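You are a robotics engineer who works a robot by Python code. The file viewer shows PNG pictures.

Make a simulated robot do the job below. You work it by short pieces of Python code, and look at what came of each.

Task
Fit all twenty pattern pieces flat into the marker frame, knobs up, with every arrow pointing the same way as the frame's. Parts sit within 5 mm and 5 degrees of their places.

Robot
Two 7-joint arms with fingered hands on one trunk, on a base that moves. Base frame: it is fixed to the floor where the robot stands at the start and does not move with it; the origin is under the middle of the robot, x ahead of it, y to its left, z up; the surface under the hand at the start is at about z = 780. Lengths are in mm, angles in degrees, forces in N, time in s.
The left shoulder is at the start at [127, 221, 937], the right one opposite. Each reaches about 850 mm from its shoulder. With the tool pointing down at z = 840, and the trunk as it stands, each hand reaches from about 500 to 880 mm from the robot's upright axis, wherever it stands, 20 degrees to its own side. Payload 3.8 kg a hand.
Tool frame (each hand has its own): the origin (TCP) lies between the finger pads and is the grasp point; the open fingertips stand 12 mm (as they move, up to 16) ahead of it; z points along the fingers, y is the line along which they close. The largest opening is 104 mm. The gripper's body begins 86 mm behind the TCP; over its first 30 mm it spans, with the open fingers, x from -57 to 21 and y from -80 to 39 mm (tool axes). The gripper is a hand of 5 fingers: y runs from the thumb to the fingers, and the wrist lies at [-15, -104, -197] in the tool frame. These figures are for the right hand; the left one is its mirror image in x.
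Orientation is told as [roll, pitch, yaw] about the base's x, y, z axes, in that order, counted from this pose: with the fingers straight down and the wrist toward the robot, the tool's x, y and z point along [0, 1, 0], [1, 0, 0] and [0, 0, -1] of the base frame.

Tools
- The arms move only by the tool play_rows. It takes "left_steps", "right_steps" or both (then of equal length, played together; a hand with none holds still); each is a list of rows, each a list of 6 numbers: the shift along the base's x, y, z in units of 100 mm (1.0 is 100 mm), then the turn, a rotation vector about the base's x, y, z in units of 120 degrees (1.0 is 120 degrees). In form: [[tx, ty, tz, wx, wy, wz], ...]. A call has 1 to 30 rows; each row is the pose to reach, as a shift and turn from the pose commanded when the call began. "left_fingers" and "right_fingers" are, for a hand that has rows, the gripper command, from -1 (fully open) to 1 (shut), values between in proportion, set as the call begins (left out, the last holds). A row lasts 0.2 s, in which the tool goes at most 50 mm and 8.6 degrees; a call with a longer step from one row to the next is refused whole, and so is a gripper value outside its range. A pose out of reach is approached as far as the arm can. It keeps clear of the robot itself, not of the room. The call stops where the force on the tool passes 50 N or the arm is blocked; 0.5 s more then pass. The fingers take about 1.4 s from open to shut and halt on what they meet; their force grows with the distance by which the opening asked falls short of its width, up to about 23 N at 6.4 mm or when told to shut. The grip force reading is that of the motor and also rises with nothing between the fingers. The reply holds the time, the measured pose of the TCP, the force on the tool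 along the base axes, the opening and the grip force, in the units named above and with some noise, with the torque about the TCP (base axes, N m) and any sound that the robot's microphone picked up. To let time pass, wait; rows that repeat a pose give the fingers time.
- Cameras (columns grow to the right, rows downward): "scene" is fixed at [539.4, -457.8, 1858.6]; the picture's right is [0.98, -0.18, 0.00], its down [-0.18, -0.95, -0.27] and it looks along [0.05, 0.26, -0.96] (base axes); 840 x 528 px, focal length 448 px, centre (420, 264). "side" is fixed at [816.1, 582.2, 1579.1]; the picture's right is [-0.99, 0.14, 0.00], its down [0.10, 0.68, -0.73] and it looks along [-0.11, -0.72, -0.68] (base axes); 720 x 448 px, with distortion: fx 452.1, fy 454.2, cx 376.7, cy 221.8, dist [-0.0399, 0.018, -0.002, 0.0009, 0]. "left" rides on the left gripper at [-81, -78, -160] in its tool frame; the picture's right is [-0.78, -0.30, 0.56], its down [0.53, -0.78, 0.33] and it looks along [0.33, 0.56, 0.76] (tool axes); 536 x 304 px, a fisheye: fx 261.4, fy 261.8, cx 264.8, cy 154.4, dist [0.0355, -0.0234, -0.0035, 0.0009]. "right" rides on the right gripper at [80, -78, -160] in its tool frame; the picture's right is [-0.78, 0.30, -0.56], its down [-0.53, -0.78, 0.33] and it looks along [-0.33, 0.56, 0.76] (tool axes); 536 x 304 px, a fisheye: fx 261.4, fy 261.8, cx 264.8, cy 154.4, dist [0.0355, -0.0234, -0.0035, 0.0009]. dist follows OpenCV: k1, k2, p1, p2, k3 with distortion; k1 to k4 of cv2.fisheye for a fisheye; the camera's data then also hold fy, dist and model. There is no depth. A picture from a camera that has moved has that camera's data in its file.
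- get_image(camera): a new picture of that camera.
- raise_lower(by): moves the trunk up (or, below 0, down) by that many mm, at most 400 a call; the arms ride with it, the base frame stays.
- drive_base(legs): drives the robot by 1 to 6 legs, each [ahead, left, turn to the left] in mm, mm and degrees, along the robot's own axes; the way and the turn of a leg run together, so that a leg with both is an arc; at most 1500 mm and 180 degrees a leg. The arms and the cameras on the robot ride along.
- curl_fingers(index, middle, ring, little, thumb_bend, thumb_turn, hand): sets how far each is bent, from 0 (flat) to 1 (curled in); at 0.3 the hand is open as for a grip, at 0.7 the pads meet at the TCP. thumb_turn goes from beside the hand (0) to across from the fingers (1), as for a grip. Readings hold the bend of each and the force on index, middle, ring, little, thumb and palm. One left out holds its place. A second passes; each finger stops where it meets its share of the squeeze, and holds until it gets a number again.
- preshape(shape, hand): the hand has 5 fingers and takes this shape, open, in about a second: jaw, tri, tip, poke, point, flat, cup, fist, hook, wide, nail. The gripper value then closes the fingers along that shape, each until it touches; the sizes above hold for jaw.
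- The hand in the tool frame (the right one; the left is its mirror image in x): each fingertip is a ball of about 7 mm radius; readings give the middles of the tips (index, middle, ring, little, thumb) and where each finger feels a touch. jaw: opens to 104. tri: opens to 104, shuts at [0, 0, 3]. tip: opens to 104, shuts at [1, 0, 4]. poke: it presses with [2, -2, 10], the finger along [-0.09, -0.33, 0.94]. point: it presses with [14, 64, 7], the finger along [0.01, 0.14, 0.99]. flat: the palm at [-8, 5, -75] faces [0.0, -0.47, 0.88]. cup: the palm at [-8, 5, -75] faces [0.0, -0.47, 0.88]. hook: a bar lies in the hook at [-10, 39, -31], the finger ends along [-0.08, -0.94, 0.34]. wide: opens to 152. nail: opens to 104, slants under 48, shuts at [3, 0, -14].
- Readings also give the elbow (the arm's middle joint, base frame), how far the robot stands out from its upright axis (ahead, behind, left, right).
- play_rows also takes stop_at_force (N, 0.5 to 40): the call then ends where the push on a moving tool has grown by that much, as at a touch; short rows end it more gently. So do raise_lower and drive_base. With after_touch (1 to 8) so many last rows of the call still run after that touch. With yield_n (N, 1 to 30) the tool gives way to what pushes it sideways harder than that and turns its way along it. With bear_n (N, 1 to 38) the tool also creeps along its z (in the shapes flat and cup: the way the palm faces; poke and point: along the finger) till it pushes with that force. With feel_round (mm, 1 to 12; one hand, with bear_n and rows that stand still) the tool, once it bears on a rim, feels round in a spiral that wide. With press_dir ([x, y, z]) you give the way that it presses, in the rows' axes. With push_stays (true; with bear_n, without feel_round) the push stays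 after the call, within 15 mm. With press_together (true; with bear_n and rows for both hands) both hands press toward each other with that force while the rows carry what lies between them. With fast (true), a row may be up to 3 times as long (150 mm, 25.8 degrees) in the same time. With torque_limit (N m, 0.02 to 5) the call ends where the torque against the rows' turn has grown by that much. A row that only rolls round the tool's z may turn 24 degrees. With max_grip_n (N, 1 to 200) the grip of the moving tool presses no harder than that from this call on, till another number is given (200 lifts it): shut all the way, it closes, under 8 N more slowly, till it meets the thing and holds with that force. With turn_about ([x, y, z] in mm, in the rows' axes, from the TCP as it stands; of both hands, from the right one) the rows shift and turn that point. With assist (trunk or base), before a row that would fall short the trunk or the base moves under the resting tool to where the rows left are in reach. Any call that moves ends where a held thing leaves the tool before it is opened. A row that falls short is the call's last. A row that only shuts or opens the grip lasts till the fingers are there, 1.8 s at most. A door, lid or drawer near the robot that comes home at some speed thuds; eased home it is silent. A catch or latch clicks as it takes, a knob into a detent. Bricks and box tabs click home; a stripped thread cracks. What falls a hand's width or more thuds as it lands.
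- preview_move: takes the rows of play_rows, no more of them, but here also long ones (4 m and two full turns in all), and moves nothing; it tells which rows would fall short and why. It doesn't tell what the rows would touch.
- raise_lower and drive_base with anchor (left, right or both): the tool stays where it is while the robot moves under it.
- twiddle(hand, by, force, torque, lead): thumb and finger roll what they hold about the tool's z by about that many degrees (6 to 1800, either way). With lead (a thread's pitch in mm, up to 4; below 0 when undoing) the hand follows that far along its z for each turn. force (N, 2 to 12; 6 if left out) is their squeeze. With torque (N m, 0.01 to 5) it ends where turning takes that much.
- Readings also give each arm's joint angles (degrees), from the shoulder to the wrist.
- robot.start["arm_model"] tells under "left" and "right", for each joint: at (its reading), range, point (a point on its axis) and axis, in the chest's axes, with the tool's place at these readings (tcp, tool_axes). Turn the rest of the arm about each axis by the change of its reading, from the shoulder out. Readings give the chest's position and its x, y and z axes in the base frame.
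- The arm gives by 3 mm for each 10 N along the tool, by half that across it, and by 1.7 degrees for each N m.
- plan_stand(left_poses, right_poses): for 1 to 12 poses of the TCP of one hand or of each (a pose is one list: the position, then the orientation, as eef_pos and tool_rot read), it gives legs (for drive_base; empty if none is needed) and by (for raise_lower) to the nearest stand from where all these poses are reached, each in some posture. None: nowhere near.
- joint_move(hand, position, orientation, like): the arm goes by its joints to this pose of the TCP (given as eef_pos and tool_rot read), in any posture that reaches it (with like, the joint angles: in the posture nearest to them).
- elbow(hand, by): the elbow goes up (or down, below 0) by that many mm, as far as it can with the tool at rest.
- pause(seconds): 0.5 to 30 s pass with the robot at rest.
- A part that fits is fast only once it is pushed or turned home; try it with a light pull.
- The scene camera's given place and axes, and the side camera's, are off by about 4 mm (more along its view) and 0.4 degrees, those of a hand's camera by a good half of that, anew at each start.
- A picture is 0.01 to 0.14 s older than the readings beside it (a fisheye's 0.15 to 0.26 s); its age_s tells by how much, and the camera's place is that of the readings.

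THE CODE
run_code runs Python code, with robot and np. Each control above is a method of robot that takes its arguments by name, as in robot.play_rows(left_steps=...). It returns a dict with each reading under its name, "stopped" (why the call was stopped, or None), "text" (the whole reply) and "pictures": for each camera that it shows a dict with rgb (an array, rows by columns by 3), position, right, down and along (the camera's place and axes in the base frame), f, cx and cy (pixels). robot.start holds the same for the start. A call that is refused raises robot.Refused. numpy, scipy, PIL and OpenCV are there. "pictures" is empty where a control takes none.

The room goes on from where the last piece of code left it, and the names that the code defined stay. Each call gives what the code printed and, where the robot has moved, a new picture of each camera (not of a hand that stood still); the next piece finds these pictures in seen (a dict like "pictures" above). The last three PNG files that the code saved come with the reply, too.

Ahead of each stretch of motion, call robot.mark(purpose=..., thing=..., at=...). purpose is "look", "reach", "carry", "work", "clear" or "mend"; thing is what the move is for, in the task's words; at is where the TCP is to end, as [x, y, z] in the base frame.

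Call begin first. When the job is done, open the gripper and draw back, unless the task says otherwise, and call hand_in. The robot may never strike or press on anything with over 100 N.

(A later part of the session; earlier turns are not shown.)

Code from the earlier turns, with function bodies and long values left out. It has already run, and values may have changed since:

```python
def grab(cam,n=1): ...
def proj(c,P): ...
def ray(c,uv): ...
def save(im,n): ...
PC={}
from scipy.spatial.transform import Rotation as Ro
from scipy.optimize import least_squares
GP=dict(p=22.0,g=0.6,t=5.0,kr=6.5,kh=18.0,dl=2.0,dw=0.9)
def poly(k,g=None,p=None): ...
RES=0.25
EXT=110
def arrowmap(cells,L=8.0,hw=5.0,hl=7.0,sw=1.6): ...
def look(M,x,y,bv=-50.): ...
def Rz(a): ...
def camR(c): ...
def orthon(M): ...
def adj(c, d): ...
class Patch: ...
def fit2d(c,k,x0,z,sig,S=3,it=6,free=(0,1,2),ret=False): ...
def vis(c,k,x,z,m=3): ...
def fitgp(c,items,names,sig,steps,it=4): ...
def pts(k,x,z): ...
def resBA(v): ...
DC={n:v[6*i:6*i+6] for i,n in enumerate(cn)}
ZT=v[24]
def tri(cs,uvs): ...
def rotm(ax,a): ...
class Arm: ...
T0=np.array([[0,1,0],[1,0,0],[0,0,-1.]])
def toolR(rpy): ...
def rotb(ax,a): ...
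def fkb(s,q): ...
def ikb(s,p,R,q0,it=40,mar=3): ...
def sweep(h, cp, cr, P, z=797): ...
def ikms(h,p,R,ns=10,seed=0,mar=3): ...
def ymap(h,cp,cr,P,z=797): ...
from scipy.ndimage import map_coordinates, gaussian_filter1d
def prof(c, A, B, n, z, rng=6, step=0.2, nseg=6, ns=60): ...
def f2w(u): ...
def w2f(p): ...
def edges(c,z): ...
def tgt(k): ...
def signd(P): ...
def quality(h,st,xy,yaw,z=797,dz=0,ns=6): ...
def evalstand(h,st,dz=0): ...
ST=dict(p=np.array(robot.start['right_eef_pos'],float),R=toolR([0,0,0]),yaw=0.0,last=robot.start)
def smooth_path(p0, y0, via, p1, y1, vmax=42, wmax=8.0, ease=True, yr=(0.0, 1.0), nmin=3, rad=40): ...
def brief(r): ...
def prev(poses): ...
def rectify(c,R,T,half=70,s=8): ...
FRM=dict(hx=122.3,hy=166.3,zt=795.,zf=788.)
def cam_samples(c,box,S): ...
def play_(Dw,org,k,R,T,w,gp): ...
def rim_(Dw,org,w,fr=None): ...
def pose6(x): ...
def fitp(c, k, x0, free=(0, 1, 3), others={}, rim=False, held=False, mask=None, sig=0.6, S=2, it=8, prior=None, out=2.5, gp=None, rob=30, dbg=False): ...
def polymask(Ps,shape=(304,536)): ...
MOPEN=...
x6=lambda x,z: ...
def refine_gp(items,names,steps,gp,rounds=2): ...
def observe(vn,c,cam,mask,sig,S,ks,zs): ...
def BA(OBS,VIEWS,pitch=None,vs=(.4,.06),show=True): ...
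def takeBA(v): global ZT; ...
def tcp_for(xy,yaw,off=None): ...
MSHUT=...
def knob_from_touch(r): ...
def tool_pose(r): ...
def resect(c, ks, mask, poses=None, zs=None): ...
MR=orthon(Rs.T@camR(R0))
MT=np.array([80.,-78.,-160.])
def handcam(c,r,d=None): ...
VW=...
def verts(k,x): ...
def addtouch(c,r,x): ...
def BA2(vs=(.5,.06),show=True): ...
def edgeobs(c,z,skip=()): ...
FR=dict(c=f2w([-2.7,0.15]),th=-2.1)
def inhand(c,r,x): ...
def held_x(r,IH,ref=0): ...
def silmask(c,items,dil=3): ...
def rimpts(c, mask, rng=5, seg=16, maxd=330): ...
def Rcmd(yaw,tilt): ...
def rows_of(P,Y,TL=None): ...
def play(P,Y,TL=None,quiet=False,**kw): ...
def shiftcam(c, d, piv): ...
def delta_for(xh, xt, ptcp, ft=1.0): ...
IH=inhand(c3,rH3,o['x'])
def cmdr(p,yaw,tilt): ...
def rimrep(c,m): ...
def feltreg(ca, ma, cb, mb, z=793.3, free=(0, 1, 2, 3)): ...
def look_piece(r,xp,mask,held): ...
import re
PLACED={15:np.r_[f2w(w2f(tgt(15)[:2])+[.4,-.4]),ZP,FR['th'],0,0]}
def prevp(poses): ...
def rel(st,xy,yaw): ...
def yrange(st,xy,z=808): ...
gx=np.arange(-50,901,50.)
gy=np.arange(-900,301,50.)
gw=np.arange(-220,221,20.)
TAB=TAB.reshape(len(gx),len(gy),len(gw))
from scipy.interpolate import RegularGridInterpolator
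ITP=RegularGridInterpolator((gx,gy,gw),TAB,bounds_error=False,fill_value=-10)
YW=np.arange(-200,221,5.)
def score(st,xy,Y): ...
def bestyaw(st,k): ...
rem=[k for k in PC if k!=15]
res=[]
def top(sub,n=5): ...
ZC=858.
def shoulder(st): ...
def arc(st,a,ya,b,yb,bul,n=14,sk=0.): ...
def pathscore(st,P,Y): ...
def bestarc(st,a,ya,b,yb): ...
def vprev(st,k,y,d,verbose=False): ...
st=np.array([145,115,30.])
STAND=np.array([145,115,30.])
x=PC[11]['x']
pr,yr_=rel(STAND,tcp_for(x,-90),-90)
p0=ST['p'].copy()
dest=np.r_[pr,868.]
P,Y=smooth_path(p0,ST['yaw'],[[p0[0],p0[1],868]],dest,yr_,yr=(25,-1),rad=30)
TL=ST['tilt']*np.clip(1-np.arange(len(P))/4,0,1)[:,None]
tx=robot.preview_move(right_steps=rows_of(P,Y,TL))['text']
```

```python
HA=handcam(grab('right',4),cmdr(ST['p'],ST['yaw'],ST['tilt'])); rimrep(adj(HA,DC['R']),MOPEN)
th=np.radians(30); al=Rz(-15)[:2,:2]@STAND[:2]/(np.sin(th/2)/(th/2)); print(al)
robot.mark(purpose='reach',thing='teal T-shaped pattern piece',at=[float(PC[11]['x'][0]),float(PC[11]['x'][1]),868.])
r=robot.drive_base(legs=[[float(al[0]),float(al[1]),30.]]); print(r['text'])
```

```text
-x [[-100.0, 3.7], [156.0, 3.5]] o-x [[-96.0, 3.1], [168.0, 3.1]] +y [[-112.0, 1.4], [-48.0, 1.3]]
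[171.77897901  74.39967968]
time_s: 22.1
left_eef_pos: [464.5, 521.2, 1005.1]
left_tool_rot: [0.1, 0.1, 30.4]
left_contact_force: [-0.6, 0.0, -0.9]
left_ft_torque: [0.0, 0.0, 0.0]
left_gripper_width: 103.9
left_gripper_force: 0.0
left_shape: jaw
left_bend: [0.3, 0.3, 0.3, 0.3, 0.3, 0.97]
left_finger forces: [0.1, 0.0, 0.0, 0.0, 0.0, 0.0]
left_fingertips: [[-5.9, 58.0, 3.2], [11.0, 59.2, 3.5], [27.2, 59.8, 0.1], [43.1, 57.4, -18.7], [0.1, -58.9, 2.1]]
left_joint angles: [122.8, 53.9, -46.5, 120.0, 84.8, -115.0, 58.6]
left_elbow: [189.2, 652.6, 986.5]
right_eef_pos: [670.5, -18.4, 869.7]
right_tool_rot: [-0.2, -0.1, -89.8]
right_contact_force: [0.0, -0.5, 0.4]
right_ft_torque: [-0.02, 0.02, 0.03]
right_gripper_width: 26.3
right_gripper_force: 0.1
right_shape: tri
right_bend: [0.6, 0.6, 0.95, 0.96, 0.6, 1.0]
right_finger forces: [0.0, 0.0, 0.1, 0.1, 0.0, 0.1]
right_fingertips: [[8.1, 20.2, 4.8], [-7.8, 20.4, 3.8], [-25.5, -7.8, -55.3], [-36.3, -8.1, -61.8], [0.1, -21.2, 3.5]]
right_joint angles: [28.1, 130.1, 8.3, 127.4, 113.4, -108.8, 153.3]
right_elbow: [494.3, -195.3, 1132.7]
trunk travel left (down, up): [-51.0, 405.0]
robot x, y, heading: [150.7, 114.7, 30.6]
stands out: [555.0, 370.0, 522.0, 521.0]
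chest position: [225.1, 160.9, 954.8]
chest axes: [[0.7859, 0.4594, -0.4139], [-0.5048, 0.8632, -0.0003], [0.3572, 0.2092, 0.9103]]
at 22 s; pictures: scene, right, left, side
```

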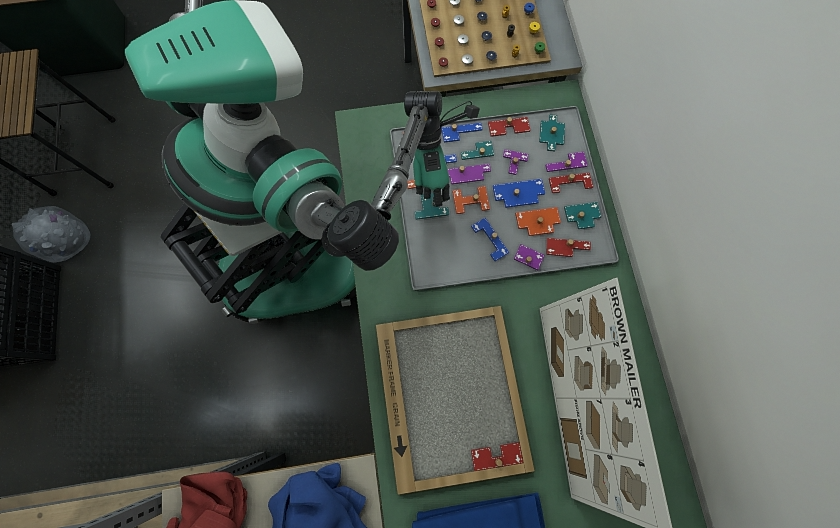

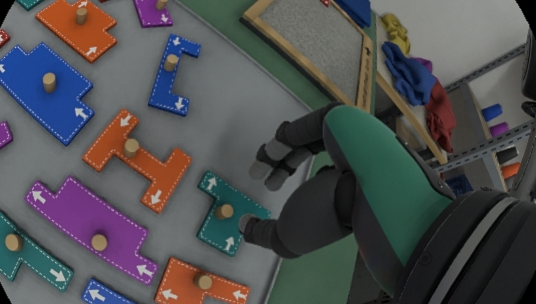

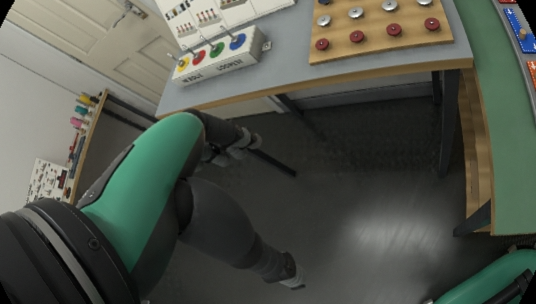

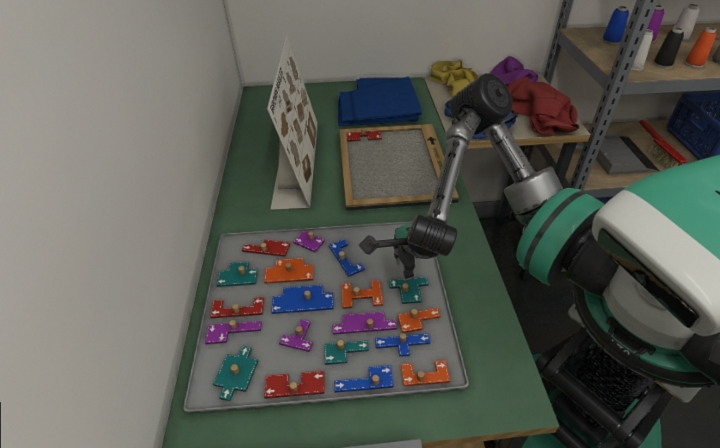

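```python
STAND=np.array([146.5,115.5,30.4])
ST.update(p=np.array(r['right_eef_pos'],float),yaw=-89.7,tilt=np.zeros(2),last=r)
TRAY=[k for k in PC if k!=15]
def addview(name,c,mask,ks,zs=None,minvis=.55):
    cc=adj(c,DC['R']); V=dict(c=c,cam='R',obs=[]); rep={}
    for k in ks:
        x=x6(PC[k]['x'],ZT)
        if np.linalg.norm(x[:3]-cc['position'])>430: continue
        m=mask&silmask(cc,[(j,x6(PC[j]['x'],ZT)) for j in ks if j!=k and np.linalg.norm(PC[j]['x'][:2]-x[:2])<140],0)
        uv=proj(cc,verts(k,x)); ins=(uv.min(1)>0)&(uv[:,0]<535)&(uv[:,1]<303)
        if ins.mean()<.7 or mask[np.clip(uv[:,1],0,303).astype(int),np.clip(uv[:,0],0,535).astype(int)].mean()<.7: continue
        o=fitp(cc,k,x,free=(0,1,2,3),mask=mask,it=10)
        if o is None or o['rms']>10: continue
        V['obs'].append((k,proj(cc,verts(k,o['x'])))); rep[k]=(o['x']-x)[:4].round(1).tolist()
    VW[name]=V; return rep
HB=handcam(grab('right',6),r); print(addview('HB',HB,MOPEN,TRAY))
v=BA2(vs=(.8,.1)); takeBA(v)
```

```text
{10: [-1.2, -0.5, -0.0, 0.1], 11: [-0.7, -0.3, 1.9, 0.2], 12: [-1.1, -0.4, 0.6, 0.2], 13: [-0.8, -0.6, -0.3, 0.1], 16: [-0.8, -0.5, 0.6, 0.2], 17: [-1.3, 0.1, 0.9, 0.1]}
cost 32.6 z 791.2
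[[ 1.    0.46 -2.17 -0.18  0.37  0.21]
 [-0.18 -0.53  0.39 -0.14 -0.11 -0.09]
 [ 0.9  -0.26 -3.73 -0.04  0.16  0.13]
 [ 0.32  2.14  0.51  0.03  0.12 -0.01]]
{'L': [0.3, -0.09, -0.32, -0.01, 0.06, 0.05], 'R': [0.39, 0.24, -0.12, 0.03, 0.06, -0.01], 'H1': [-0.77, 0.27, 0.52, 0.02, -0.0, -0.04], 'H2': [0.18, -0.43, -0.83, 0.04, 0.01, -0.03], 'HB': [-0.65, 0.07, 0.01, -0.06, -0.07, 0.09]}
shift [-0.29  0.23  0.03]
at 22 s; pictures: none, as the robot has not moved
```

```python
KOFF=np.array([-0.1,1.4]); GH=14.5
cB=adj(HB,DC['R']); o=fitp(cB,11,x6(PC[11]['x'],ZT),free=(0,1,2,3),mask=MOPEN)
oo={k:fitp(cB,k,x6(PC[k]['x'],ZT),free=(0,1,2,3),mask=MOPEN)['x']-x6(PC[k]['x'],ZT) for k in(10,11,12,13,16)}; print({k:v[:4].round(2).tolist() for k,v in oo.items()})
off=np.mean([oo[k][:3] for k in(10,11,12,16)],0); print(off)
ST['p']=ST['p']-off   # my estimate of the true place of the commanded pose
def cur_cam(n=3): return handcam(grab('right',n),cmdr(ST['p'],ST['yaw'],ST['tilt']),DC['R'])
def grip(force=8,hold=3):
    r=play([ST['p']],[ST['yaw']],right_fingers=1.0,max_grip_n=force,quiet=True); print('closed',r['time_s'],r['right_finger forces'])
    return r
x=PC[11]['x']; g=np.r_[tcp_for(x,ST['yaw']),ZT+GH]
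robot.mark(purpose='reach',thing='teal T-shaped pattern piece',at=g.tolist())
P,Y=smooth_path(ST['p'],ST['yaw'],[[g[0],g[1],835]],g,ST['yaw'],vmax=20); print(robot.preview_move(right_steps=rows_of(P,Y))['text'][:150])
r=play(P,Y)
c=cur_cam(); oa=fitp(c,11,x6(x,ZT),free=(0,1,2,3),mask=MOPEN&MSHUT); print('before',(oa['x']-x6(x,ZT)).round(2))
r=grip(); print(r['right_touch'],r['right_fingertips'])
c=cur_cam(); ob=fitp(c,11,oa['x'],free=(0,1,2,3,4,5),mask=MSHUT,held=True); print('after',(ob['x']-x6(x,ZT)).round(2),ob['sd'].round(2),knob_from_touch(r))
```

```text
{10: [-0.82, -0.5, -0.08, 0.07], 11: [-0.35, -0.21, 1.74, 0.16], 12: [-0.7, -0.39, 0.53, 0.16], 13: [-0.44, -0.56, -0.23, 0.11], 16: [-0.53, -0.53, 0.44, 0.15]}
[-0.60104573 -0.40579514  0.65754238]
every row is in reach
right fingertips at the last pose, as now bent (base frame): [[675.0, -41.0, 802.0], [658.0, -41.0, 802.0], [641.0, -14.0, 861.0
t 23.3 stop None pos [666.0, -22.6, 804.9] rot [-0.2, -0.1, -89.8] F [-0.7, 0.6, -0.3] w 26.3 ff [0.1, 0.1, 0.0, 0.0, 0.0, 0.0] 
   q [23.4, 131.2, 2.6, 132.5, 109.2, -98.7, 158.4] el [505.8, -184.8, 1129.4] chest [225.2, 160.9, 953.8] cmd [668.  -20.6 805.7] -89.7
before [1.2  0.28 1.08 0.38 0.   0.  ]
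closed 24.6 [2.2, 1.9, 0.0, 0.0, 4.0, 0.0]
[[5.0, 7.7, 2.9], [-4.1, 6.3, 3.3], None, None, [1.4, -4.9, 3.2]] [[8.6, 11.7, 4.3], [-8.8, 8.0, 4.3], [-24.9, -7.1, -57.4], [-36.6, -8.0, -62.5], [-0.1, -9.9, 3.1]]
after [ 1.42 -0.96  1.27 -0.28  0.37 -0.2 ] [0.06 0.06 0.13 0.1  0.23 0.26] (array([1.14180478, 2.06393628]), array([0.43014529, 0.33949206, 0.56872106]))
at 25 s; pictures: scene, right, side
```

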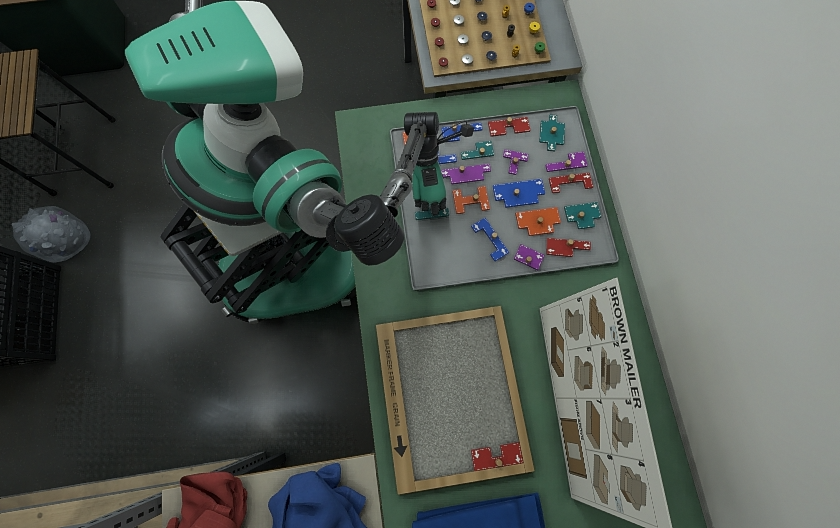

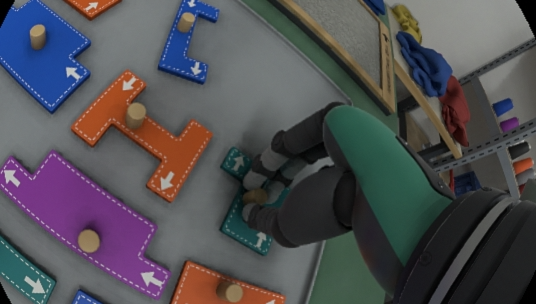

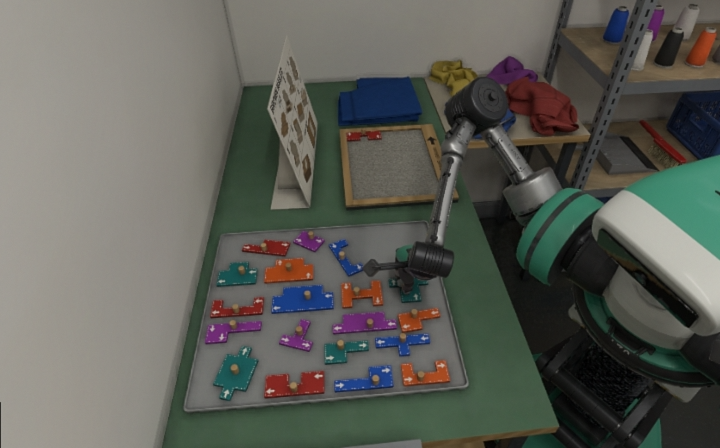

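```python
ZP=799.2
def nominal(k): t=tgt(k); return np.array([t[0],t[1],ZP,t[2],0,0])
def dev(k,x): return np.r_[w2f(x[:2])-w2f(tgt(k)[:2]),x[2]-ZP,(x[3]-FR['th']+180)%360-180,x[4],x[5]]
def fmt(a,n=1): return np.round(np.asarray(a,float),n).tolist()
def scene_update(ks=None,n=6,show=True,mask=None):
    c=adj(grab('scene',n),DC['SC']); rep={}
    for k in (ks or list(PLACED)):
        x=PLACED[k].copy(); x[2]=ZP; x[4:]=0
        o=fitp(c,k,x,free=(0,1,3),others=PLACED,rim=True,sig=.35,S=4,it=6,out=1.5,rob=40,mask=mask)
        rep[k]=o
    if show: print('scene:',{k:fmt(dev(k,o['x'])[[0,1,3]])+[round(o['rms'])] for k,o in rep.items()})
    return rep,c
PSD={}
def localize(c,k,xh0,hmask,hsd=(3,3,.6,8,2,2),held=True,verbose=True,maxd=300):
    # returns corrected camera, pose of the held piece in the frame's world, and neighbours' poses
    oh=None; cc=c; tot=np.zeros(6); cur={j:x.copy() for j,x in PLACED.items() if j!=k}; xh=None if xh0 is None else np.array(xh0,float); xp=None if xh is None else xh.copy()
    for rd in range(2):
        if xh is not None:
            oh=fitp(cc,k,xh,free=range(6),others=cur,rim=True,held=held,mask=hmask,it=12 if rd==0 else 6,prior=(xp,hsd)); xh=oh['x']
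        m=hmask&silmask(cc,[(k,xh)],2) if xh is not None else hmask
        fits={}
        for j,x in cur.items():
            if np.linalg.norm(x[:3]-cc['position'])>maxd: continue
            R,T=pose6(x); Q=np.c_[np.array(PC[j]['cells'])*22.,np.zeros(len(PC[j]['cells']))]@R.T+T
            if ((Q-cc['position'])@cc['along']).min()<30: continue
            uv=proj(cc,Q); ins=(uv.min(1)>3)&(uv[:,0]<532)&(uv[:,1]<300); ins&=m[np.clip(uv[:,1],0,303).astype(int),np.clip(uv[:,0],0,535).astype(int)]
            if ins.sum()<3: continue
            o=fitp(cc,j,x,free=(0,1,2,3),others=cur,rim=True,mask=m,it=9 if rd==0 else 4,prior=(x,(4,4,2.5 if rd==0 else 1.0,2,1,1)),out=1.5)
            if o is not None and o['rms']<11: fits[j]=o
        E=rimpts(cc,m&silmask(cc,list(cur.items()),-0) if False else m,rng=4 if rd==0 else 2,seg=12); 
        if cur: 
            sm=silmask(cc,list(cur.items()),2); E=[e for e in E if e[0][0]=='o' or sm[int(e[3][1]),int(e[3][0])]]
        js=list(fits); piv=np.r_[xh[:2] if xh is not None else cc['position'][:2],ZP]; Ws={}
        for j in js:
            C=np.linalg.inv(fits[j]['H'])*3; u=np.r_[fits[j]['x'][:3]-cc['position'],0]; dist=np.linalg.norm(u); u/=dist
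            C+=np.diag([.08,.08,.08,.1])**2+np.outer(u,u)*(dist*.002)**2; Ws[j]=np.linalg.cholesky(np.linalg.inv(C)).T
        D=ray(cc,[e[3] for e in E]) if E else None; cntE={n:sum(e[0]==n for e in E) for n in set(e[0] for e in E)}
        def tf(d): R=Ro.from_rotvec(np.radians([d[4],d[5],d[3]])).as_matrix(); return R,lambda X:(X-piv)@R.T+piv+d[:3]
        def res(v):
            d=v[:6]; R,f=tf(d); r=[(d+tot)/[3,3,2.5,.4,.15,.15]]
            for i,j in enumerate(js):
                e=v[6+3*i:9+3*i]; x=fits[j]['x']; X=f(x[:3]); r.append(Ws[j]@np.r_[X-PLACED[j][:3]-[e[0],e[1],0],x[3]+d[3]-PLACED[j][3]-e[2]]); r.append(e/np.array(PSD.get(j,(.3,.3,.35))))
            if E:
                o_=f(cc['position']); Dd=D@R.T; U=w2f((o_+Dd*((FRM['zt']-o_[2])/Dd[:,2])[:,None])[:,:2])
                r.append(np.array([(u-e[1])@e[2]/(.15*np.sqrt(1+cntE[e[0]]*.7)) for u,e in zip(U,E)]))
            return np.concatenate(r)
        o=least_squares(res,np.zeros(6+3*len(js)),loss='soft_l1',f_scale=1.5); d=o.x[:6]; tot+=d; R,f=tf(d); sdv=np.sqrt(np.diag(np.linalg.inv(o.jac.T@o.jac)))
        q=dict(cc); q['position']=f(cc['position'])
        for n in('right','down','along'): q[n]=R@cc[n]
        cc=q
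        for i,j in enumerate(js): cur[j]=PLACED[j]+np.array([o.x[6+3*i],o.x[7+3*i],0,o.x[8+3*i],0,0])
        if xh is not None:
            xh=np.r_[f(xh[:3]),xh[3:]+d[3:]]; xp=np.r_[f(xp[:3]),xp[3:]+d[3:]]
    if verbose:
        print(' view corr',fmt(tot,2),'sd',fmt(sdv[:4],2),'cost',round(o.cost,1),'rim',cntE)
        print(' nb',{j:fmt(dev(j,cur[j])[[0,1,3]])+['dz',round(float(f(fits[j]['x'][:3])[2]-ZP),1)] for j in js})
        if oh: print(' held dev',fmt(dev(k,xh),2),'sd',fmt(oh['sd'],2),'rms',round(oh['rms'],1))
    return dict(c=cc,xh=xh,cur=cur,tot=tot,js=js,oh=oh)
def edgepts(k,step=3.):
    P=poly(k); return np.concatenate([np.linspace(P[i-1],P[i],int(np.linalg.norm(P[i]-P[i-1])/step)+2)[:-1] for i in range(len(P))])
EP={k:edgepts(k) for k in PC}
def clear_(k,x,nb):
    # gaps from piece k at x to each neighbour and to the rim, per edge point
    Q=EP[k]@Rz(x[3])[:2,:2].T+x[:2]; U=w2f(Q); out={'rim':np.minimum(121.5-np.abs(U[:,0]),165.5-np.abs(U[:,1]))}
    for j,xo in nb.items():
        if j==k or np.linalg.norm(xo[:2]-x[:2])>170: continue
        V=(Q-xo[:2])@Rz(xo[3])[:2,:2]; g=GP['g']-map_coordinates(PC[j]['sdf'],((V[:,::-1]+EXT)/RES).T,order=1,cval=-50)
        if g.min()<8: out[j]=g
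    return out
def gaps(k,x,nb): return {j:round(float(g.min()),1) for j,g in clear_(k,x,nb).items() if g.min()<6}
from scipy.optimize import minimize
def best_pose(k,nb,x0,want,lam):
    def cost(v):
        x=x0+[v[0],v[1],0,v[2],0,0]; g=np.concatenate(list(clear_(k,x,nb).values())); sm=-np.log(np.exp(-np.clip(g,-5,9)/.08).sum())*.08+.25
        return max(want-sm,0)**2+lam*(v[0]**2+v[1]**2+v[2]**2*2)
    o=minimize(cost,np.zeros(3),method='Nelder-Mead',options=dict(initial_simplex=np.vstack([np.zeros(3),np.eye(3)*.4]),xatol=.02,fatol=1e-4)); return x0+[o.x[0],o.x[1],0,o.x[2],0,0]
def overlay(L,k,name='a.png',half=95,s=6,ctr=None):
    ctr=nominal(k)[:2] if ctr is None else ctr; im=np.ascontiguousarray(np.clip(rectify(L['c'],Rz(FR['th']),np.r_[ctr,ZP],half,s)*1.5,0,255)); save(im,name)
rep,_=scene_update()
def plan_move(b,yb,zend,zc=ZC,vmax=44):
    a=ST['p']; ya=ST['yaw']; _,bul,sk,mn=bestarc(STAND,a,ya,b,yb)
    Pa,Ya=arc(STAND,a,ya,b,yb,bul,400,sk); sa=np.r_[0,np.cumsum(np.linalg.norm(np.diff(Pa,axis=0),axis=1))]; Lh=sa[-1]
    # rise, travel, sink with rounded corners, in (way, height)
    W=[np.array([0,a[2]]),np.array([0,zc]),np.array([Lh,zc]),np.array([Lh,zend])]; Q=[W[0]]
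    for i in(1,2):
        u=W[i-1]-W[i]; w=W[i+1]-W[i]; lu=np.linalg.norm(u); lw=np.linalg.norm(w)
        ru,rw=(min(22,lu*.6),45) if i==1 else (45,min(22,lw*.6))
        A=W[i]+u/max(lu,1e-6)*ru; B=W[i]+w/max(lw,1e-6)*rw
        for t in np.linspace(0,1,30): Q.append((1-t)**2*A+2*t*(1-t)*W[i]+t*t*B)
    Q=np.array(Q+[W[-1]]); s=np.r_[0,np.cumsum(np.linalg.norm(np.diff(Q,axis=0),axis=1)+1e-9)]; ss=np.linspace(0,s[-1],1200)
    h=np.interp(ss,s,Q[:,0]); X=np.c_[np.interp(h,sa,Pa[:,0]),np.interp(h,sa,Pa[:,1]),np.interp(ss,s,Q[:,1])]; Y=np.interp(h,sa,Ya)
    m=(ss[1:]+ss[:-1])/2; v=np.minimum(vmax,np.minimum(np.sqrt(2*12*m)+2,np.sqrt(2*8*(s[-1]-m))+1))
    dt=np.maximum(np.diff(ss)/v,np.abs(np.diff(Y))/8.2); T=np.r_[0,np.cumsum(dt)]; n=int(np.ceil(T[-1])); tt=np.linspace(0,T[-1],n+1)[1:]
    P=np.stack([np.interp(tt,T,X[:,j]) for j in range(3)],1); Y=np.interp(tt,T,Y); TL=ST['tilt']*np.clip(1-(np.arange(n)-1)/5,0,1)[:,None]
    ix=np.unique(np.round(np.linspace(0,n-1,min(n,30))).astype(int)); tx=robot.preview_move(right_steps=rows_of(P[ix],Y[ix],TL[ix]))['text']
    ok=tx.startswith('every row'); print('path rows',n,'bulge',bul,sk,'score',round(mn),'ok' if ok else tx[:300])
    return P,Y,TL,ok and mn>-15
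def now(): return cmdr(ST['p'],ST['yaw'],ST['tilt'])
NAME={1:'orange U',2:'blue long L',3:'red notched',4:'teal cross',5:'blue long T',6:'teal L',7:'purple T',8:'purple long L',9:'orange L',10:'purple wide',11:'teal T',12:'orange H',13:'large blue',14:'red long U',15:'red notched',16:'blue long U',17:'large orange',18:'teal stepped',19:'purple rectangle',20:'red L'}
HOV=13.
def carry(k,xh,d=None):
    global IH
    IH=inhand(None,now(),xh); t=nominal(k); dd=(t[3]-xh[3]+180)%360-180
    if d is not None: dd+=360*np.round((d-dd)/360)
    yb=ST['yaw']+dd; b=tcp_for(t,yb,IH[1][:2]); P,Y,TL,ok=plan_move(b,yb,ZP+HOV+IH[1][2])
    if not ok: return None
    robot.mark(purpose='carry',thing=NAME[k]+' pattern piece to its place in the marker frame',at=[float(b[0]),float(b[1]),float(ZP+IH[1][2])])
    return play(P,Y,TL)
xh=ob['x'].copy(); r=carry(11,xh)
if r is not None:
    xp=held_x(now(),IH,FR['th']); L=localize(cur_cam(),11,xp,MSHUT); overlay(L,11)
```

```text
scene: {15: [-0.2, -0.2, -0.2, 9]}
path rows 21 bulge 150 0 score 10 ok
t 29.8 stop None pos [593.2, -621.6, 825.5] rot [0.0, 0.1, -88.8] F [-0.3, -0.7, 0.1] w 3.9 ff [5.0, 3.7, 0.0, 0.0, 4.4, 0.1] 
   q [79.4, 136.6, -85.1, 66.2, 90.2, -59.8, 58.1] el [342.9, -282.6, 1051.5] chest [225.2, 160.8, 953.7] cmd [ 594.7 -619.8  825.4] -88.8
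 view corr [1.47, -0.18, -0.49, -0.03, 0.01, -0.09] sd [0.16, 0.28, 0.13, 0.1] cost 3.5 rim {'o+x': 11, '-x': 4, 'o-y': 12, 'o-x': 2, '+x': 8}
 nb {15: [0.2, -0.0, -0.3, 'dz', -0.6]}
 held dev [2.34, -1.1, 13.22, 2.77, 3.12, -2.58] sd [0.06, 0.08, 0.14, 0.14, 0.27, 0.28] rms 8.3
at 30 s; pictures: scene, right, side, a.png
```

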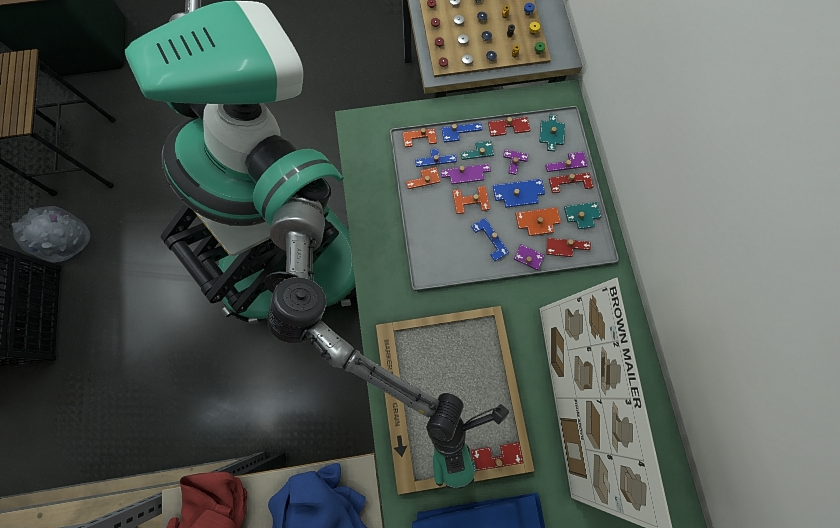

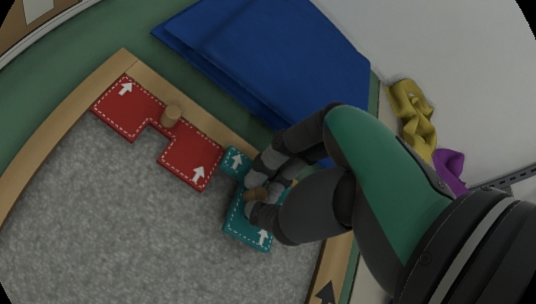

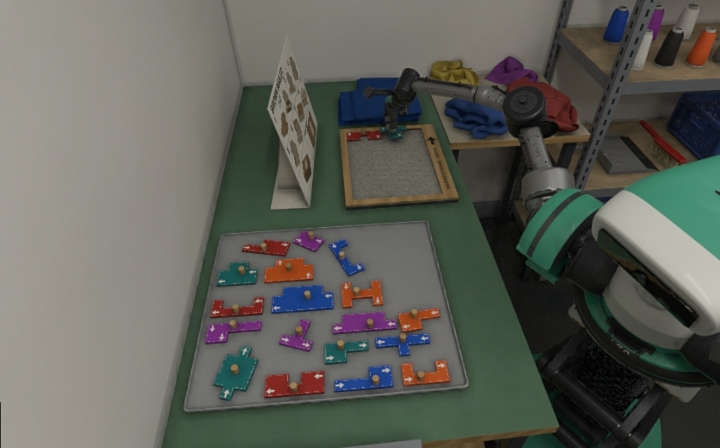

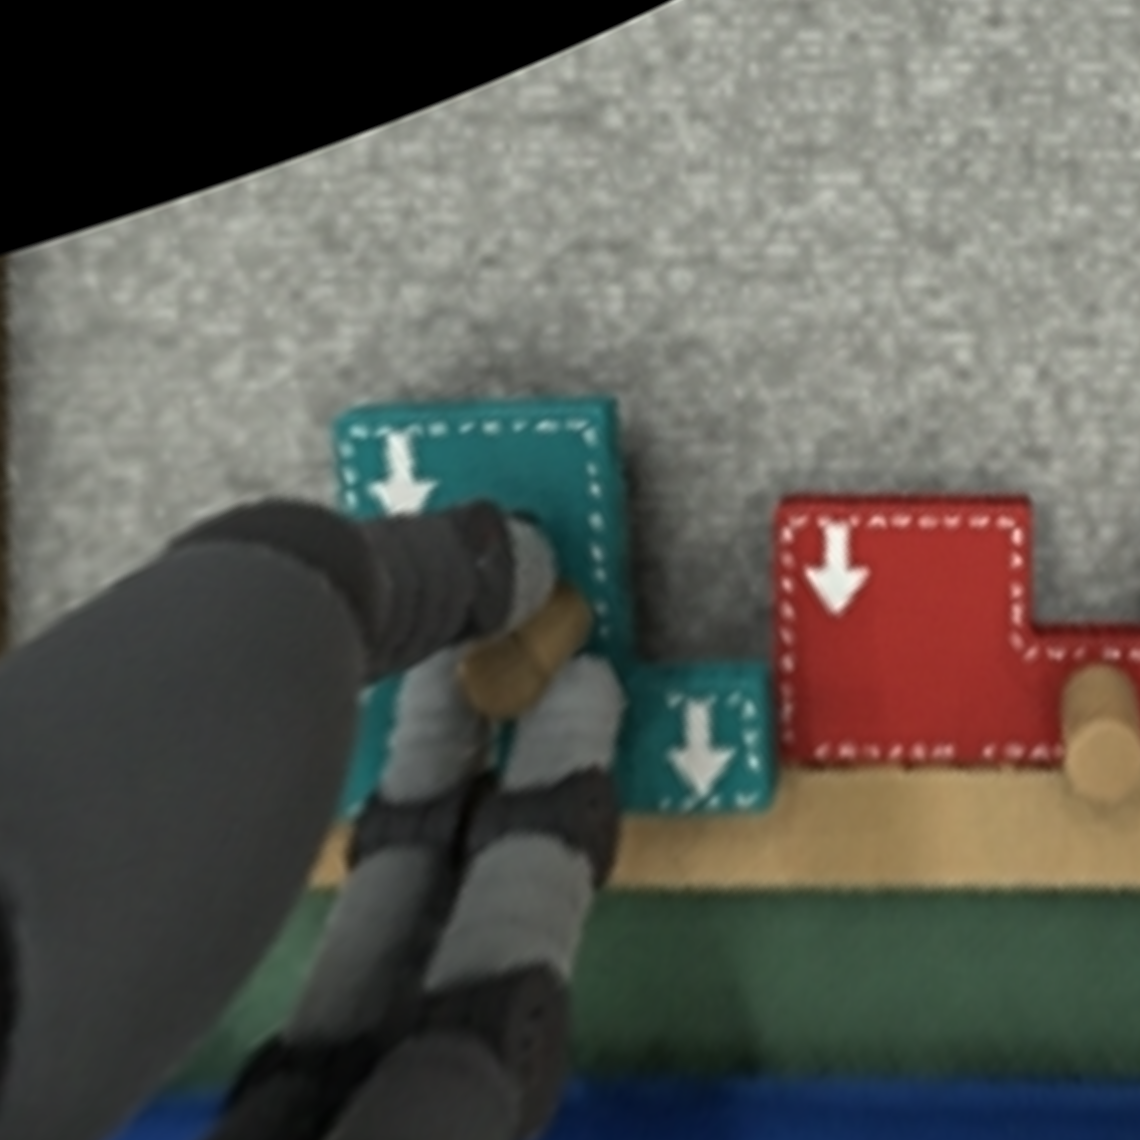

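```python
def tcp_in(c):
    # tool point in the world of the (corrected) camera c
    m=adj(dict(position=MT,right=MR[:,0],down=MR[:,1],along=MR[:,2]),DC['R']); Rt=camR(c)@camR(m).T; return Rt,c['position']-Rt@m['position']
def play(P,Y,TL=None,quiet=False,**kw):
    P=np.asarray(P,float); Y=np.asarray(Y,float); n=len(P); TL=np.tile(ST['tilt'],(n,1)) if TL is None else np.asarray(TL,float)
    for ix in np.array_split(np.arange(n),int(np.ceil(n/30))):
        r=robot.play_rows(right_steps=rows_of(P[ix],Y[ix],TL[ix]),**kw); ST['last']=r
        if r['stopped']:
            m=re.search(r'row (\d+)',r['stopped']); i=ix[min(int(m.group(1))-1,len(ix)-1)] if m else ix[-1]
            ST['p']=P[i].copy(); ST['yaw']=float(Y[i]); ST['tilt']=TL[i].copy(); rp=np.array(r['right_eef_pos'],float)
            if np.linalg.norm(rp-ST['p'])>6: ST['p']=rp; ST['yaw']+=(r['right_tool_rot'][2]-ST['yaw']+180)%360-180
            else: ST['p'][2]=max(ST['p'][2],(ST['p'][2]+1+rp[2])/2)
            break
        ST['p']=P[ix[-1]].copy(); ST['yaw']=float(Y[ix[-1]]); ST['tilt']=TL[ix[-1]].copy()
    if not quiet: brief(r)
    return r
def brief(r):
    print('t',r['time_s'],'stop',r['stopped'] and r['stopped'][:70],'read-cmd',fmt(np.array(r['right_eef_pos'])-ST['p']),'F',r['right_contact_force'],'w',r['right_gripper_width'],'ff',[r['right_finger forces'][i] for i in(0,1,4)],'q',fmt(r['right_joint angles'],0),'elz',r['right_elbow'][2],[l for l in r['text'].split('\n') if 'sound' in l or 'hear' in l or 'short' in l])
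def lower(k,L,zend=.3,ft=.9):
    global IH
    xh=L['xh']; nb=L['cur']; fin=best_pose(k,nb,nominal(k),.9,.12); drop=best_pose(k,nb,fin,2.0,.12)
    print(' drop',fmt(dev(k,drop)[[0,1,3]],2),gaps(k,drop,nb),'final',fmt(dev(k,fin)[[0,1,3]],2),gaps(k,fin,nb))
    Rt,pt=tcp_in(L['c']); R,T=pose6(xh); IH=(Rt.T@R,Rt.T@(T-pt)); h0=xh[2]-ZP
    hs=[h0-1.5,min(h0-3,9.),min(h0-4,7.2),5.6,4.0,2.5,1.2,zend]; us=[.5,.9,1,1,1,1,1,1]; vs=[0,0,0,0,0,.4,.8,1]; P=[];Y=[];TL=[]
    for h,u,v in zip(hs,us,vs):
        xt=drop+(fin-drop)*v; xt[2]=ZP+h; dd=xt-xh; dd[3]=(dd[3]+180)%360-180; xt[[0,1,3]]=(xh+u*dd)[[0,1,3]]
        p,y,tl=delta_for(xh,xt,pt,ft*u); P.append(p);Y.append(y);TL.append(tl)
    r=play(P,Y,TL,stop_at_force=2.5); return r,fin
def recheck(k,L,mask=None,held=True,hsd=(2,2,.6,4,1.5,1.5)):
    c=cur_cam(); xp=held_x(now(),IH,FR['th']); L2=localize(c,k,xp,MSHUT if mask is None else mask,hsd=hsd,held=held); print(' gaps',gaps(k,L2['xh'],L2['cur'])); return L2
ZP=798.9
r,fin=lower(11,L); L=recheck(11,L); overlay(L,11)
```

```text
drop [-0.3, 0.72, -0.06] {'rim': 1.9, 15: 1.9} final [0.0, 0.0, 0.0] {'rim': 1.2, 15: 1.5}
t 31.9 stop None read-cmd [-1.2, -0.6, -0.4] F [0.0, 0.1, -1.3] w 3.8 ff [5.2, 3.1, 4.8] q [76.0, 136.0, -87.0, 70.0, 86.0, -59.0, 66.0] elz 1057.3 []
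 view corr [1.45, 1.15, -0.01, -0.29, -0.01, -0.09] sd [0.16, 0.32, 0.14, 0.12] cost 4.4 rim {'o+x': 9, '-x': 3, '+x': 6, 'o-y': 12}
 nb {15: [0.2, 0.0, -0.2, 'dz', -0.3]}
 held dev [-0.3, 0.93, -0.15, -0.94, -1.44, -0.11] sd [0.07, 0.07, 0.13, 0.13, 0.26, 0.27] rms 7.2
 gaps {'rim': 1.6, 15: 2.1}
at 32 s; pictures: scene, right, side, a.png
```

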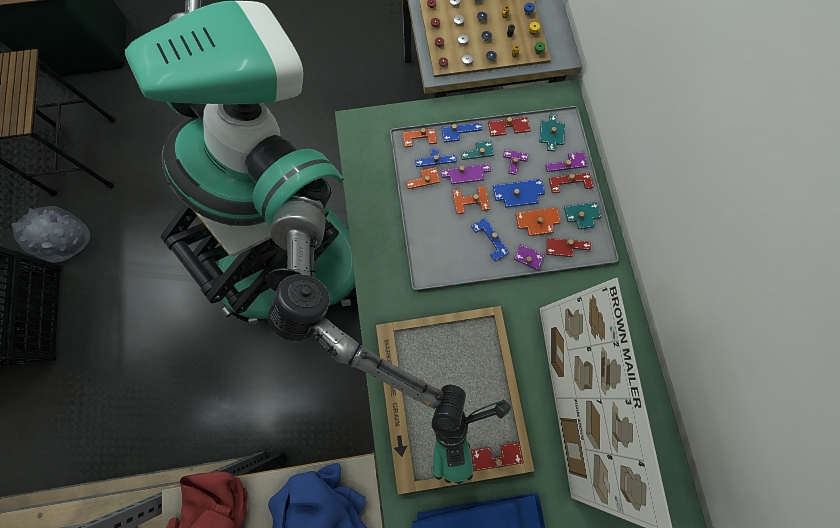

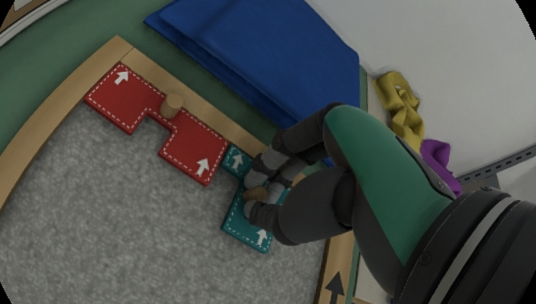

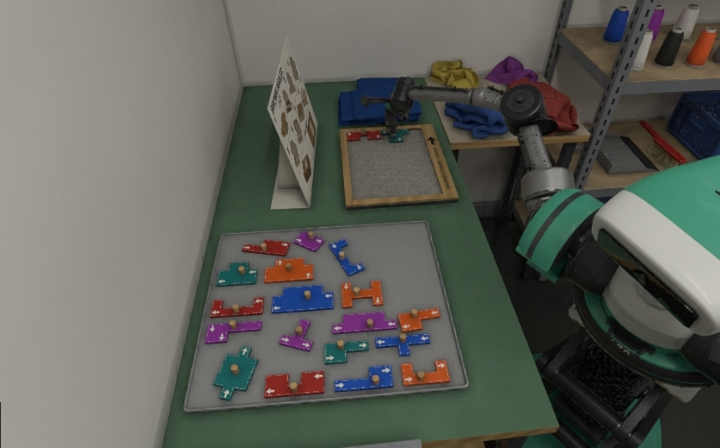

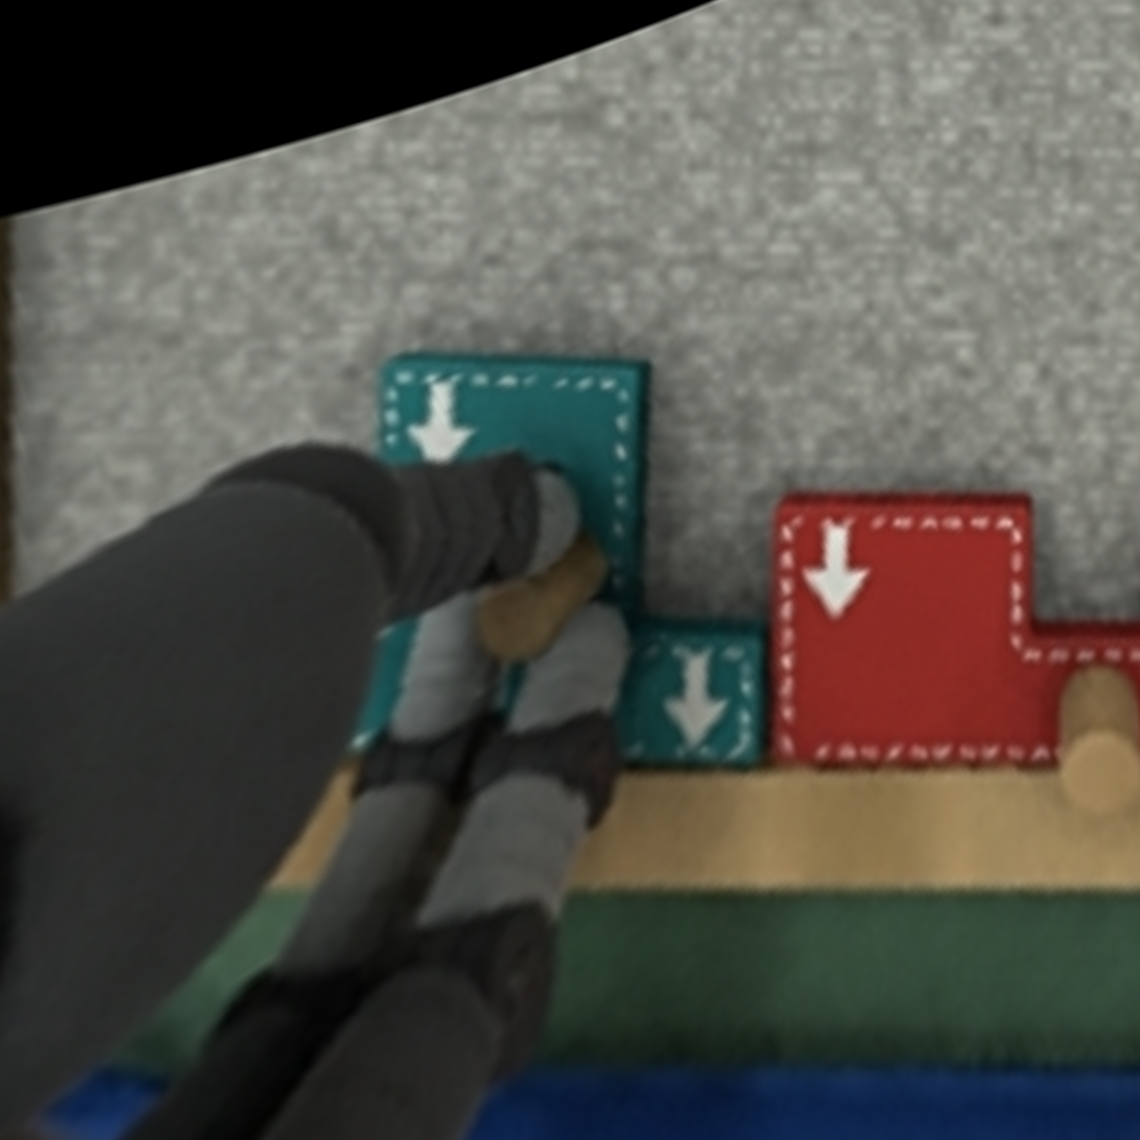

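```python
def trim(k,L,fin=None,dz=0.,gain=1.0,ft=0.):
    global IH
    xh=L['xh']; fin=best_pose(k,L['cur'],nominal(k),.9,.12) if fin is None else fin
    Rt,pt=tcp_in(L['c']); R,T=pose6(xh); IH=(Rt.T@R,Rt.T@(T-pt)); xt=fin.copy(); dd=xt-xh; dd[3]=(dd[3]+180)%360-180; P=[];Y=[];TL=[]
    for u in(.6,1):
        xt=xh+dd*u*gain; xt[2]=xh[2]+dz*u; p,y,tl=delta_for(xh,xt,pt,ft*u); P.append(p);Y.append(y);TL.append(tl)
    print(' trim by',fmt(P[-1]-ST['p'],2),round(Y[-1]-ST['yaw'],2)); return play(P,Y,TL)
La=L; r=trim(11,L); L=recheck(11,L)
ma=MSHUT&silmask(La['c'],[(11,La['xh']),(15,PLACED[15])]); mb=MSHUT&silmask(L['c'],[(11,L['xh']),(15,PLACED[15])])
print(feltreg(La['c'],ma,L['c'],mb)[:2])
```

```text
trim by [0.19, -0.97, 0.0] 0.94
t 32.7 stop None read-cmd [-2.1, 0.0, 0.3] F [0.4, 0.3, 0.2] w 3.8 ff [5.2, 3.2, 4.7] q [77.0, 136.0, -87.0, 70.0, 86.0, -59.0, 65.0] elz 1054.2 []
 view corr [1.78, 0.7, -0.32, -0.25, 0.01, -0.08] sd [0.15, 0.32, 0.13, 0.12] cost 4.1 rim {'o+x': 9, '-x': 3, 'o-y': 12, 'o-x': 1, '+x': 6}
 nb {15: [0.2, 0.0, -0.2, 'dz', -0.2]}
 held dev [0.35, -0.39, -0.4, 0.07, -0.97, -0.12] sd [0.06, 0.07, 0.12, 0.12, 0.25, 0.25] rms 7.7
 gaps {'rim': 0.7, 15: 1.1}
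(array([ 0.07, -0.09, -0.03, -0.01,  0.01,  0.01]), np.float64(1.0))
at 33 s; pictures: scene, side
```

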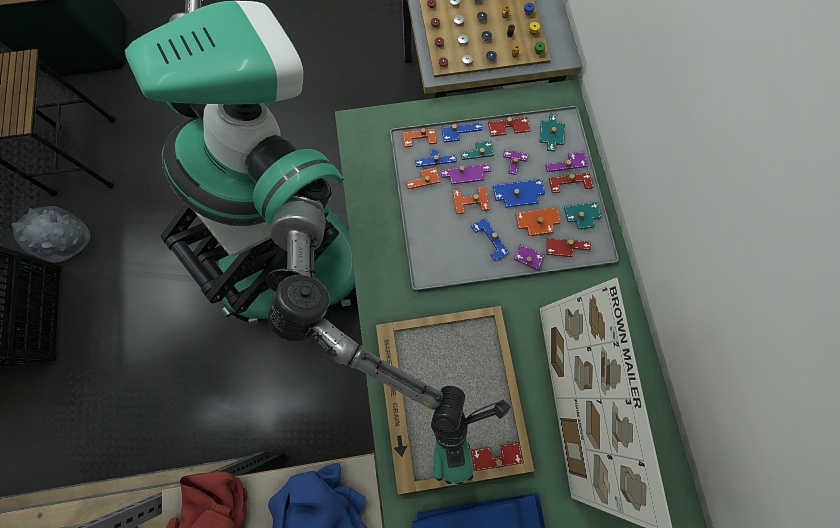

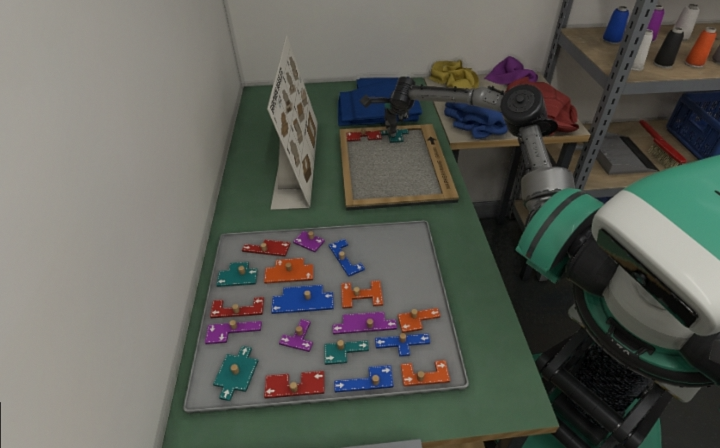

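```python
TOFF=np.array([-1.0,-0.3,-0.7]); LOG=[]
def release(k,L):
    global IH
    Rt,pt=tcp_in(L['c']); R,T=pose6(L['xh']); IH=(Rt.T@R,Rt.T@(T-pt))
    robot.mark(purpose='clear',thing=NAME[k]+' pattern piece in the marker frame',at=[float(ST['p'][0]),float(ST['p'][1]),ZC])
    r=play([ST['p']],[ST['yaw']],right_fingers=0.5)
    L2=recheck(k,L,mask=MOPEN&MSHUT2,held=False,hsd=(2,2,.6,3,1.5,1.5))
    for j in L2['js']: PLACED[j]=L2['cur'][j]
    x=L2['xh'].copy(); x[2]=ZP; x[4:]=0; PLACED[k]=x; return L2
MSHUT2=polymask([[(236,215),(244,206),(270,205),(262,186),(244,180),(250,150),(262,150),(280,200),(280,240),(245,240)]])
def reach(k,yaw):
    x=PC[k]['x']; b=tcp_for(x,yaw)-TOFF[:2]; z=ZT+GH-TOFF[2]; P,Y,TL,ok=plan_move(b,yaw,z)
    if not ok: return None
    robot.mark(purpose='reach',thing=NAME[k]+' pattern piece',at=[float(b[0]),float(b[1]),float(z)])
    return play(P,Y,TL)
def at_pick(k):
    c0=handcam(grab('right',4),now()); c=adj(c0,DC['R']); m=MOPEN&MSHUT2
    rep=addview('P%d'%k,c0,m,TRAY); oa=fitp(c,k,x6(PC[k]['x'],ZT),free=(0,1,2,3),mask=m,prior=(x6(PC[k]['x'],ZT),(5,5,1.5,1,1,1)))
    Rt,pt=tool_pose(now()); K=Rt.T@(oa['x'][:3]-pt); print(' tray view',rep,'\n piece',fmt((oa['x']-x6(PC[k]['x'],ZT))[:4],2),'knob in tool',fmt(K,2)); return oa['x'],K,rep
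def take(k,xa,force=8):
    r=grip(force); c=cur_cam(); ob=fitp(c,k,xa,free=range(6),mask=MSHUT,held=True,prior=(xa,(3,3,.4,8,.5,.5)),it=12)
    print(' gripped, moved by',fmt(ob['x']-xa,2),'touch',r['right_touch']); TRAY.remove(k); return ob['x']
def accept_scene(rep):
    for j,o in rep.items():
        d=o['x']-PLACED[j]; PLACED[j]=PLACED[j]+d*(.4 if np.abs(d[[0,1,3]]).max()<.8 else .9)
def yawopts(k):
    x=PC[k]['x']; t=tgt(k); d0=(t[2]-x[2]+180)%360-180
    for d in(d0,d0-360*np.sign(d0)):
        if abs(d)>240: continue
        m=np.minimum(score(STAND,x,YW),score(STAND,t,YW+d)); print(k,'d',round(d),{int(y):int(v) for y,v in zip(YW,m) if v>0 and y%10==0})
TRAY.remove(11)
L=release(11,L); yawopts(12)
r=reach(12,55.)
if r is not None and not r['stopped']: xa,K,rep=at_pick(12); rep_,_=scene_update()
```

```text
t 34.4 stop None read-cmd [-2.2, 0.1, 0.5] F [0.0, 0.8, 0.4] w 24.4 ff [0.0, 0.0, 0.0] q [77.0, 136.0, -87.0, 70.0, 86.0, -59.0, 65.0] elz 1054.2 []
 view corr [1.64, 0.88, -0.09, -0.2, -0.0, -0.05] sd [0.16, 0.33, 0.14, 0.12] cost 4.0 rim {'o+x': 9, '-x': 3, '+x': 6, 'o-y': 11}
 nb {15: [0.2, -0.0, -0.1, 'dz', -0.3]}
 held dev [1.19, 0.65, 0.34, 0.62, -0.2, 0.13] sd [0.08, 0.11, 0.17, 0.15, 0.29, 0.35] rms 7.0
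 gaps {'rim': 1.3, 15: 0.0}
12 d -179 {30: 7, 40: 7, 50: 7, 60: 12, 70: 17, 80: 15, 90: 12, 100: 11, 110: 9, 120: 9, 130: 9, 140: 11, 150: 10, 160: 7, 170: 2}
12 d 181 {}
path rows 25 bulge 90 -0.6 score 7 ok
t 39.8 stop None read-cmd [-1.7, -0.7, 0.4] F [0.2, -0.1, 0.1] w 24.4 ff [0.1, 0.1, 0.0] q [89.0, 113.0, -60.0, 116.0, 115.0, -56.0, -22.0] elz 991.7 []
 tray view {2: [-1.3, -1.1, 0.2, 0.1], 3: [-1.9, 1.2, -1.1, 0.2], 5: [-0.1, 0.2, -0.7, 0.4], 6: [0.0, 1.8, -1.6, 0.4], 9: [0.5, -0.1, -0.6, 0.5], 10: [0.4, 0.9, -1.2, 0.5]} 
 piece [1.19, 1.32, -1.14, 0.65] knob in tool [0.33, 2.34, 16.34]
scene: {15: [-0.1, -0.2, -0.2, 9], 11: [0.8, 0.5, 0.0, 9]}
at 40 s; pictures: scene, right, side
```

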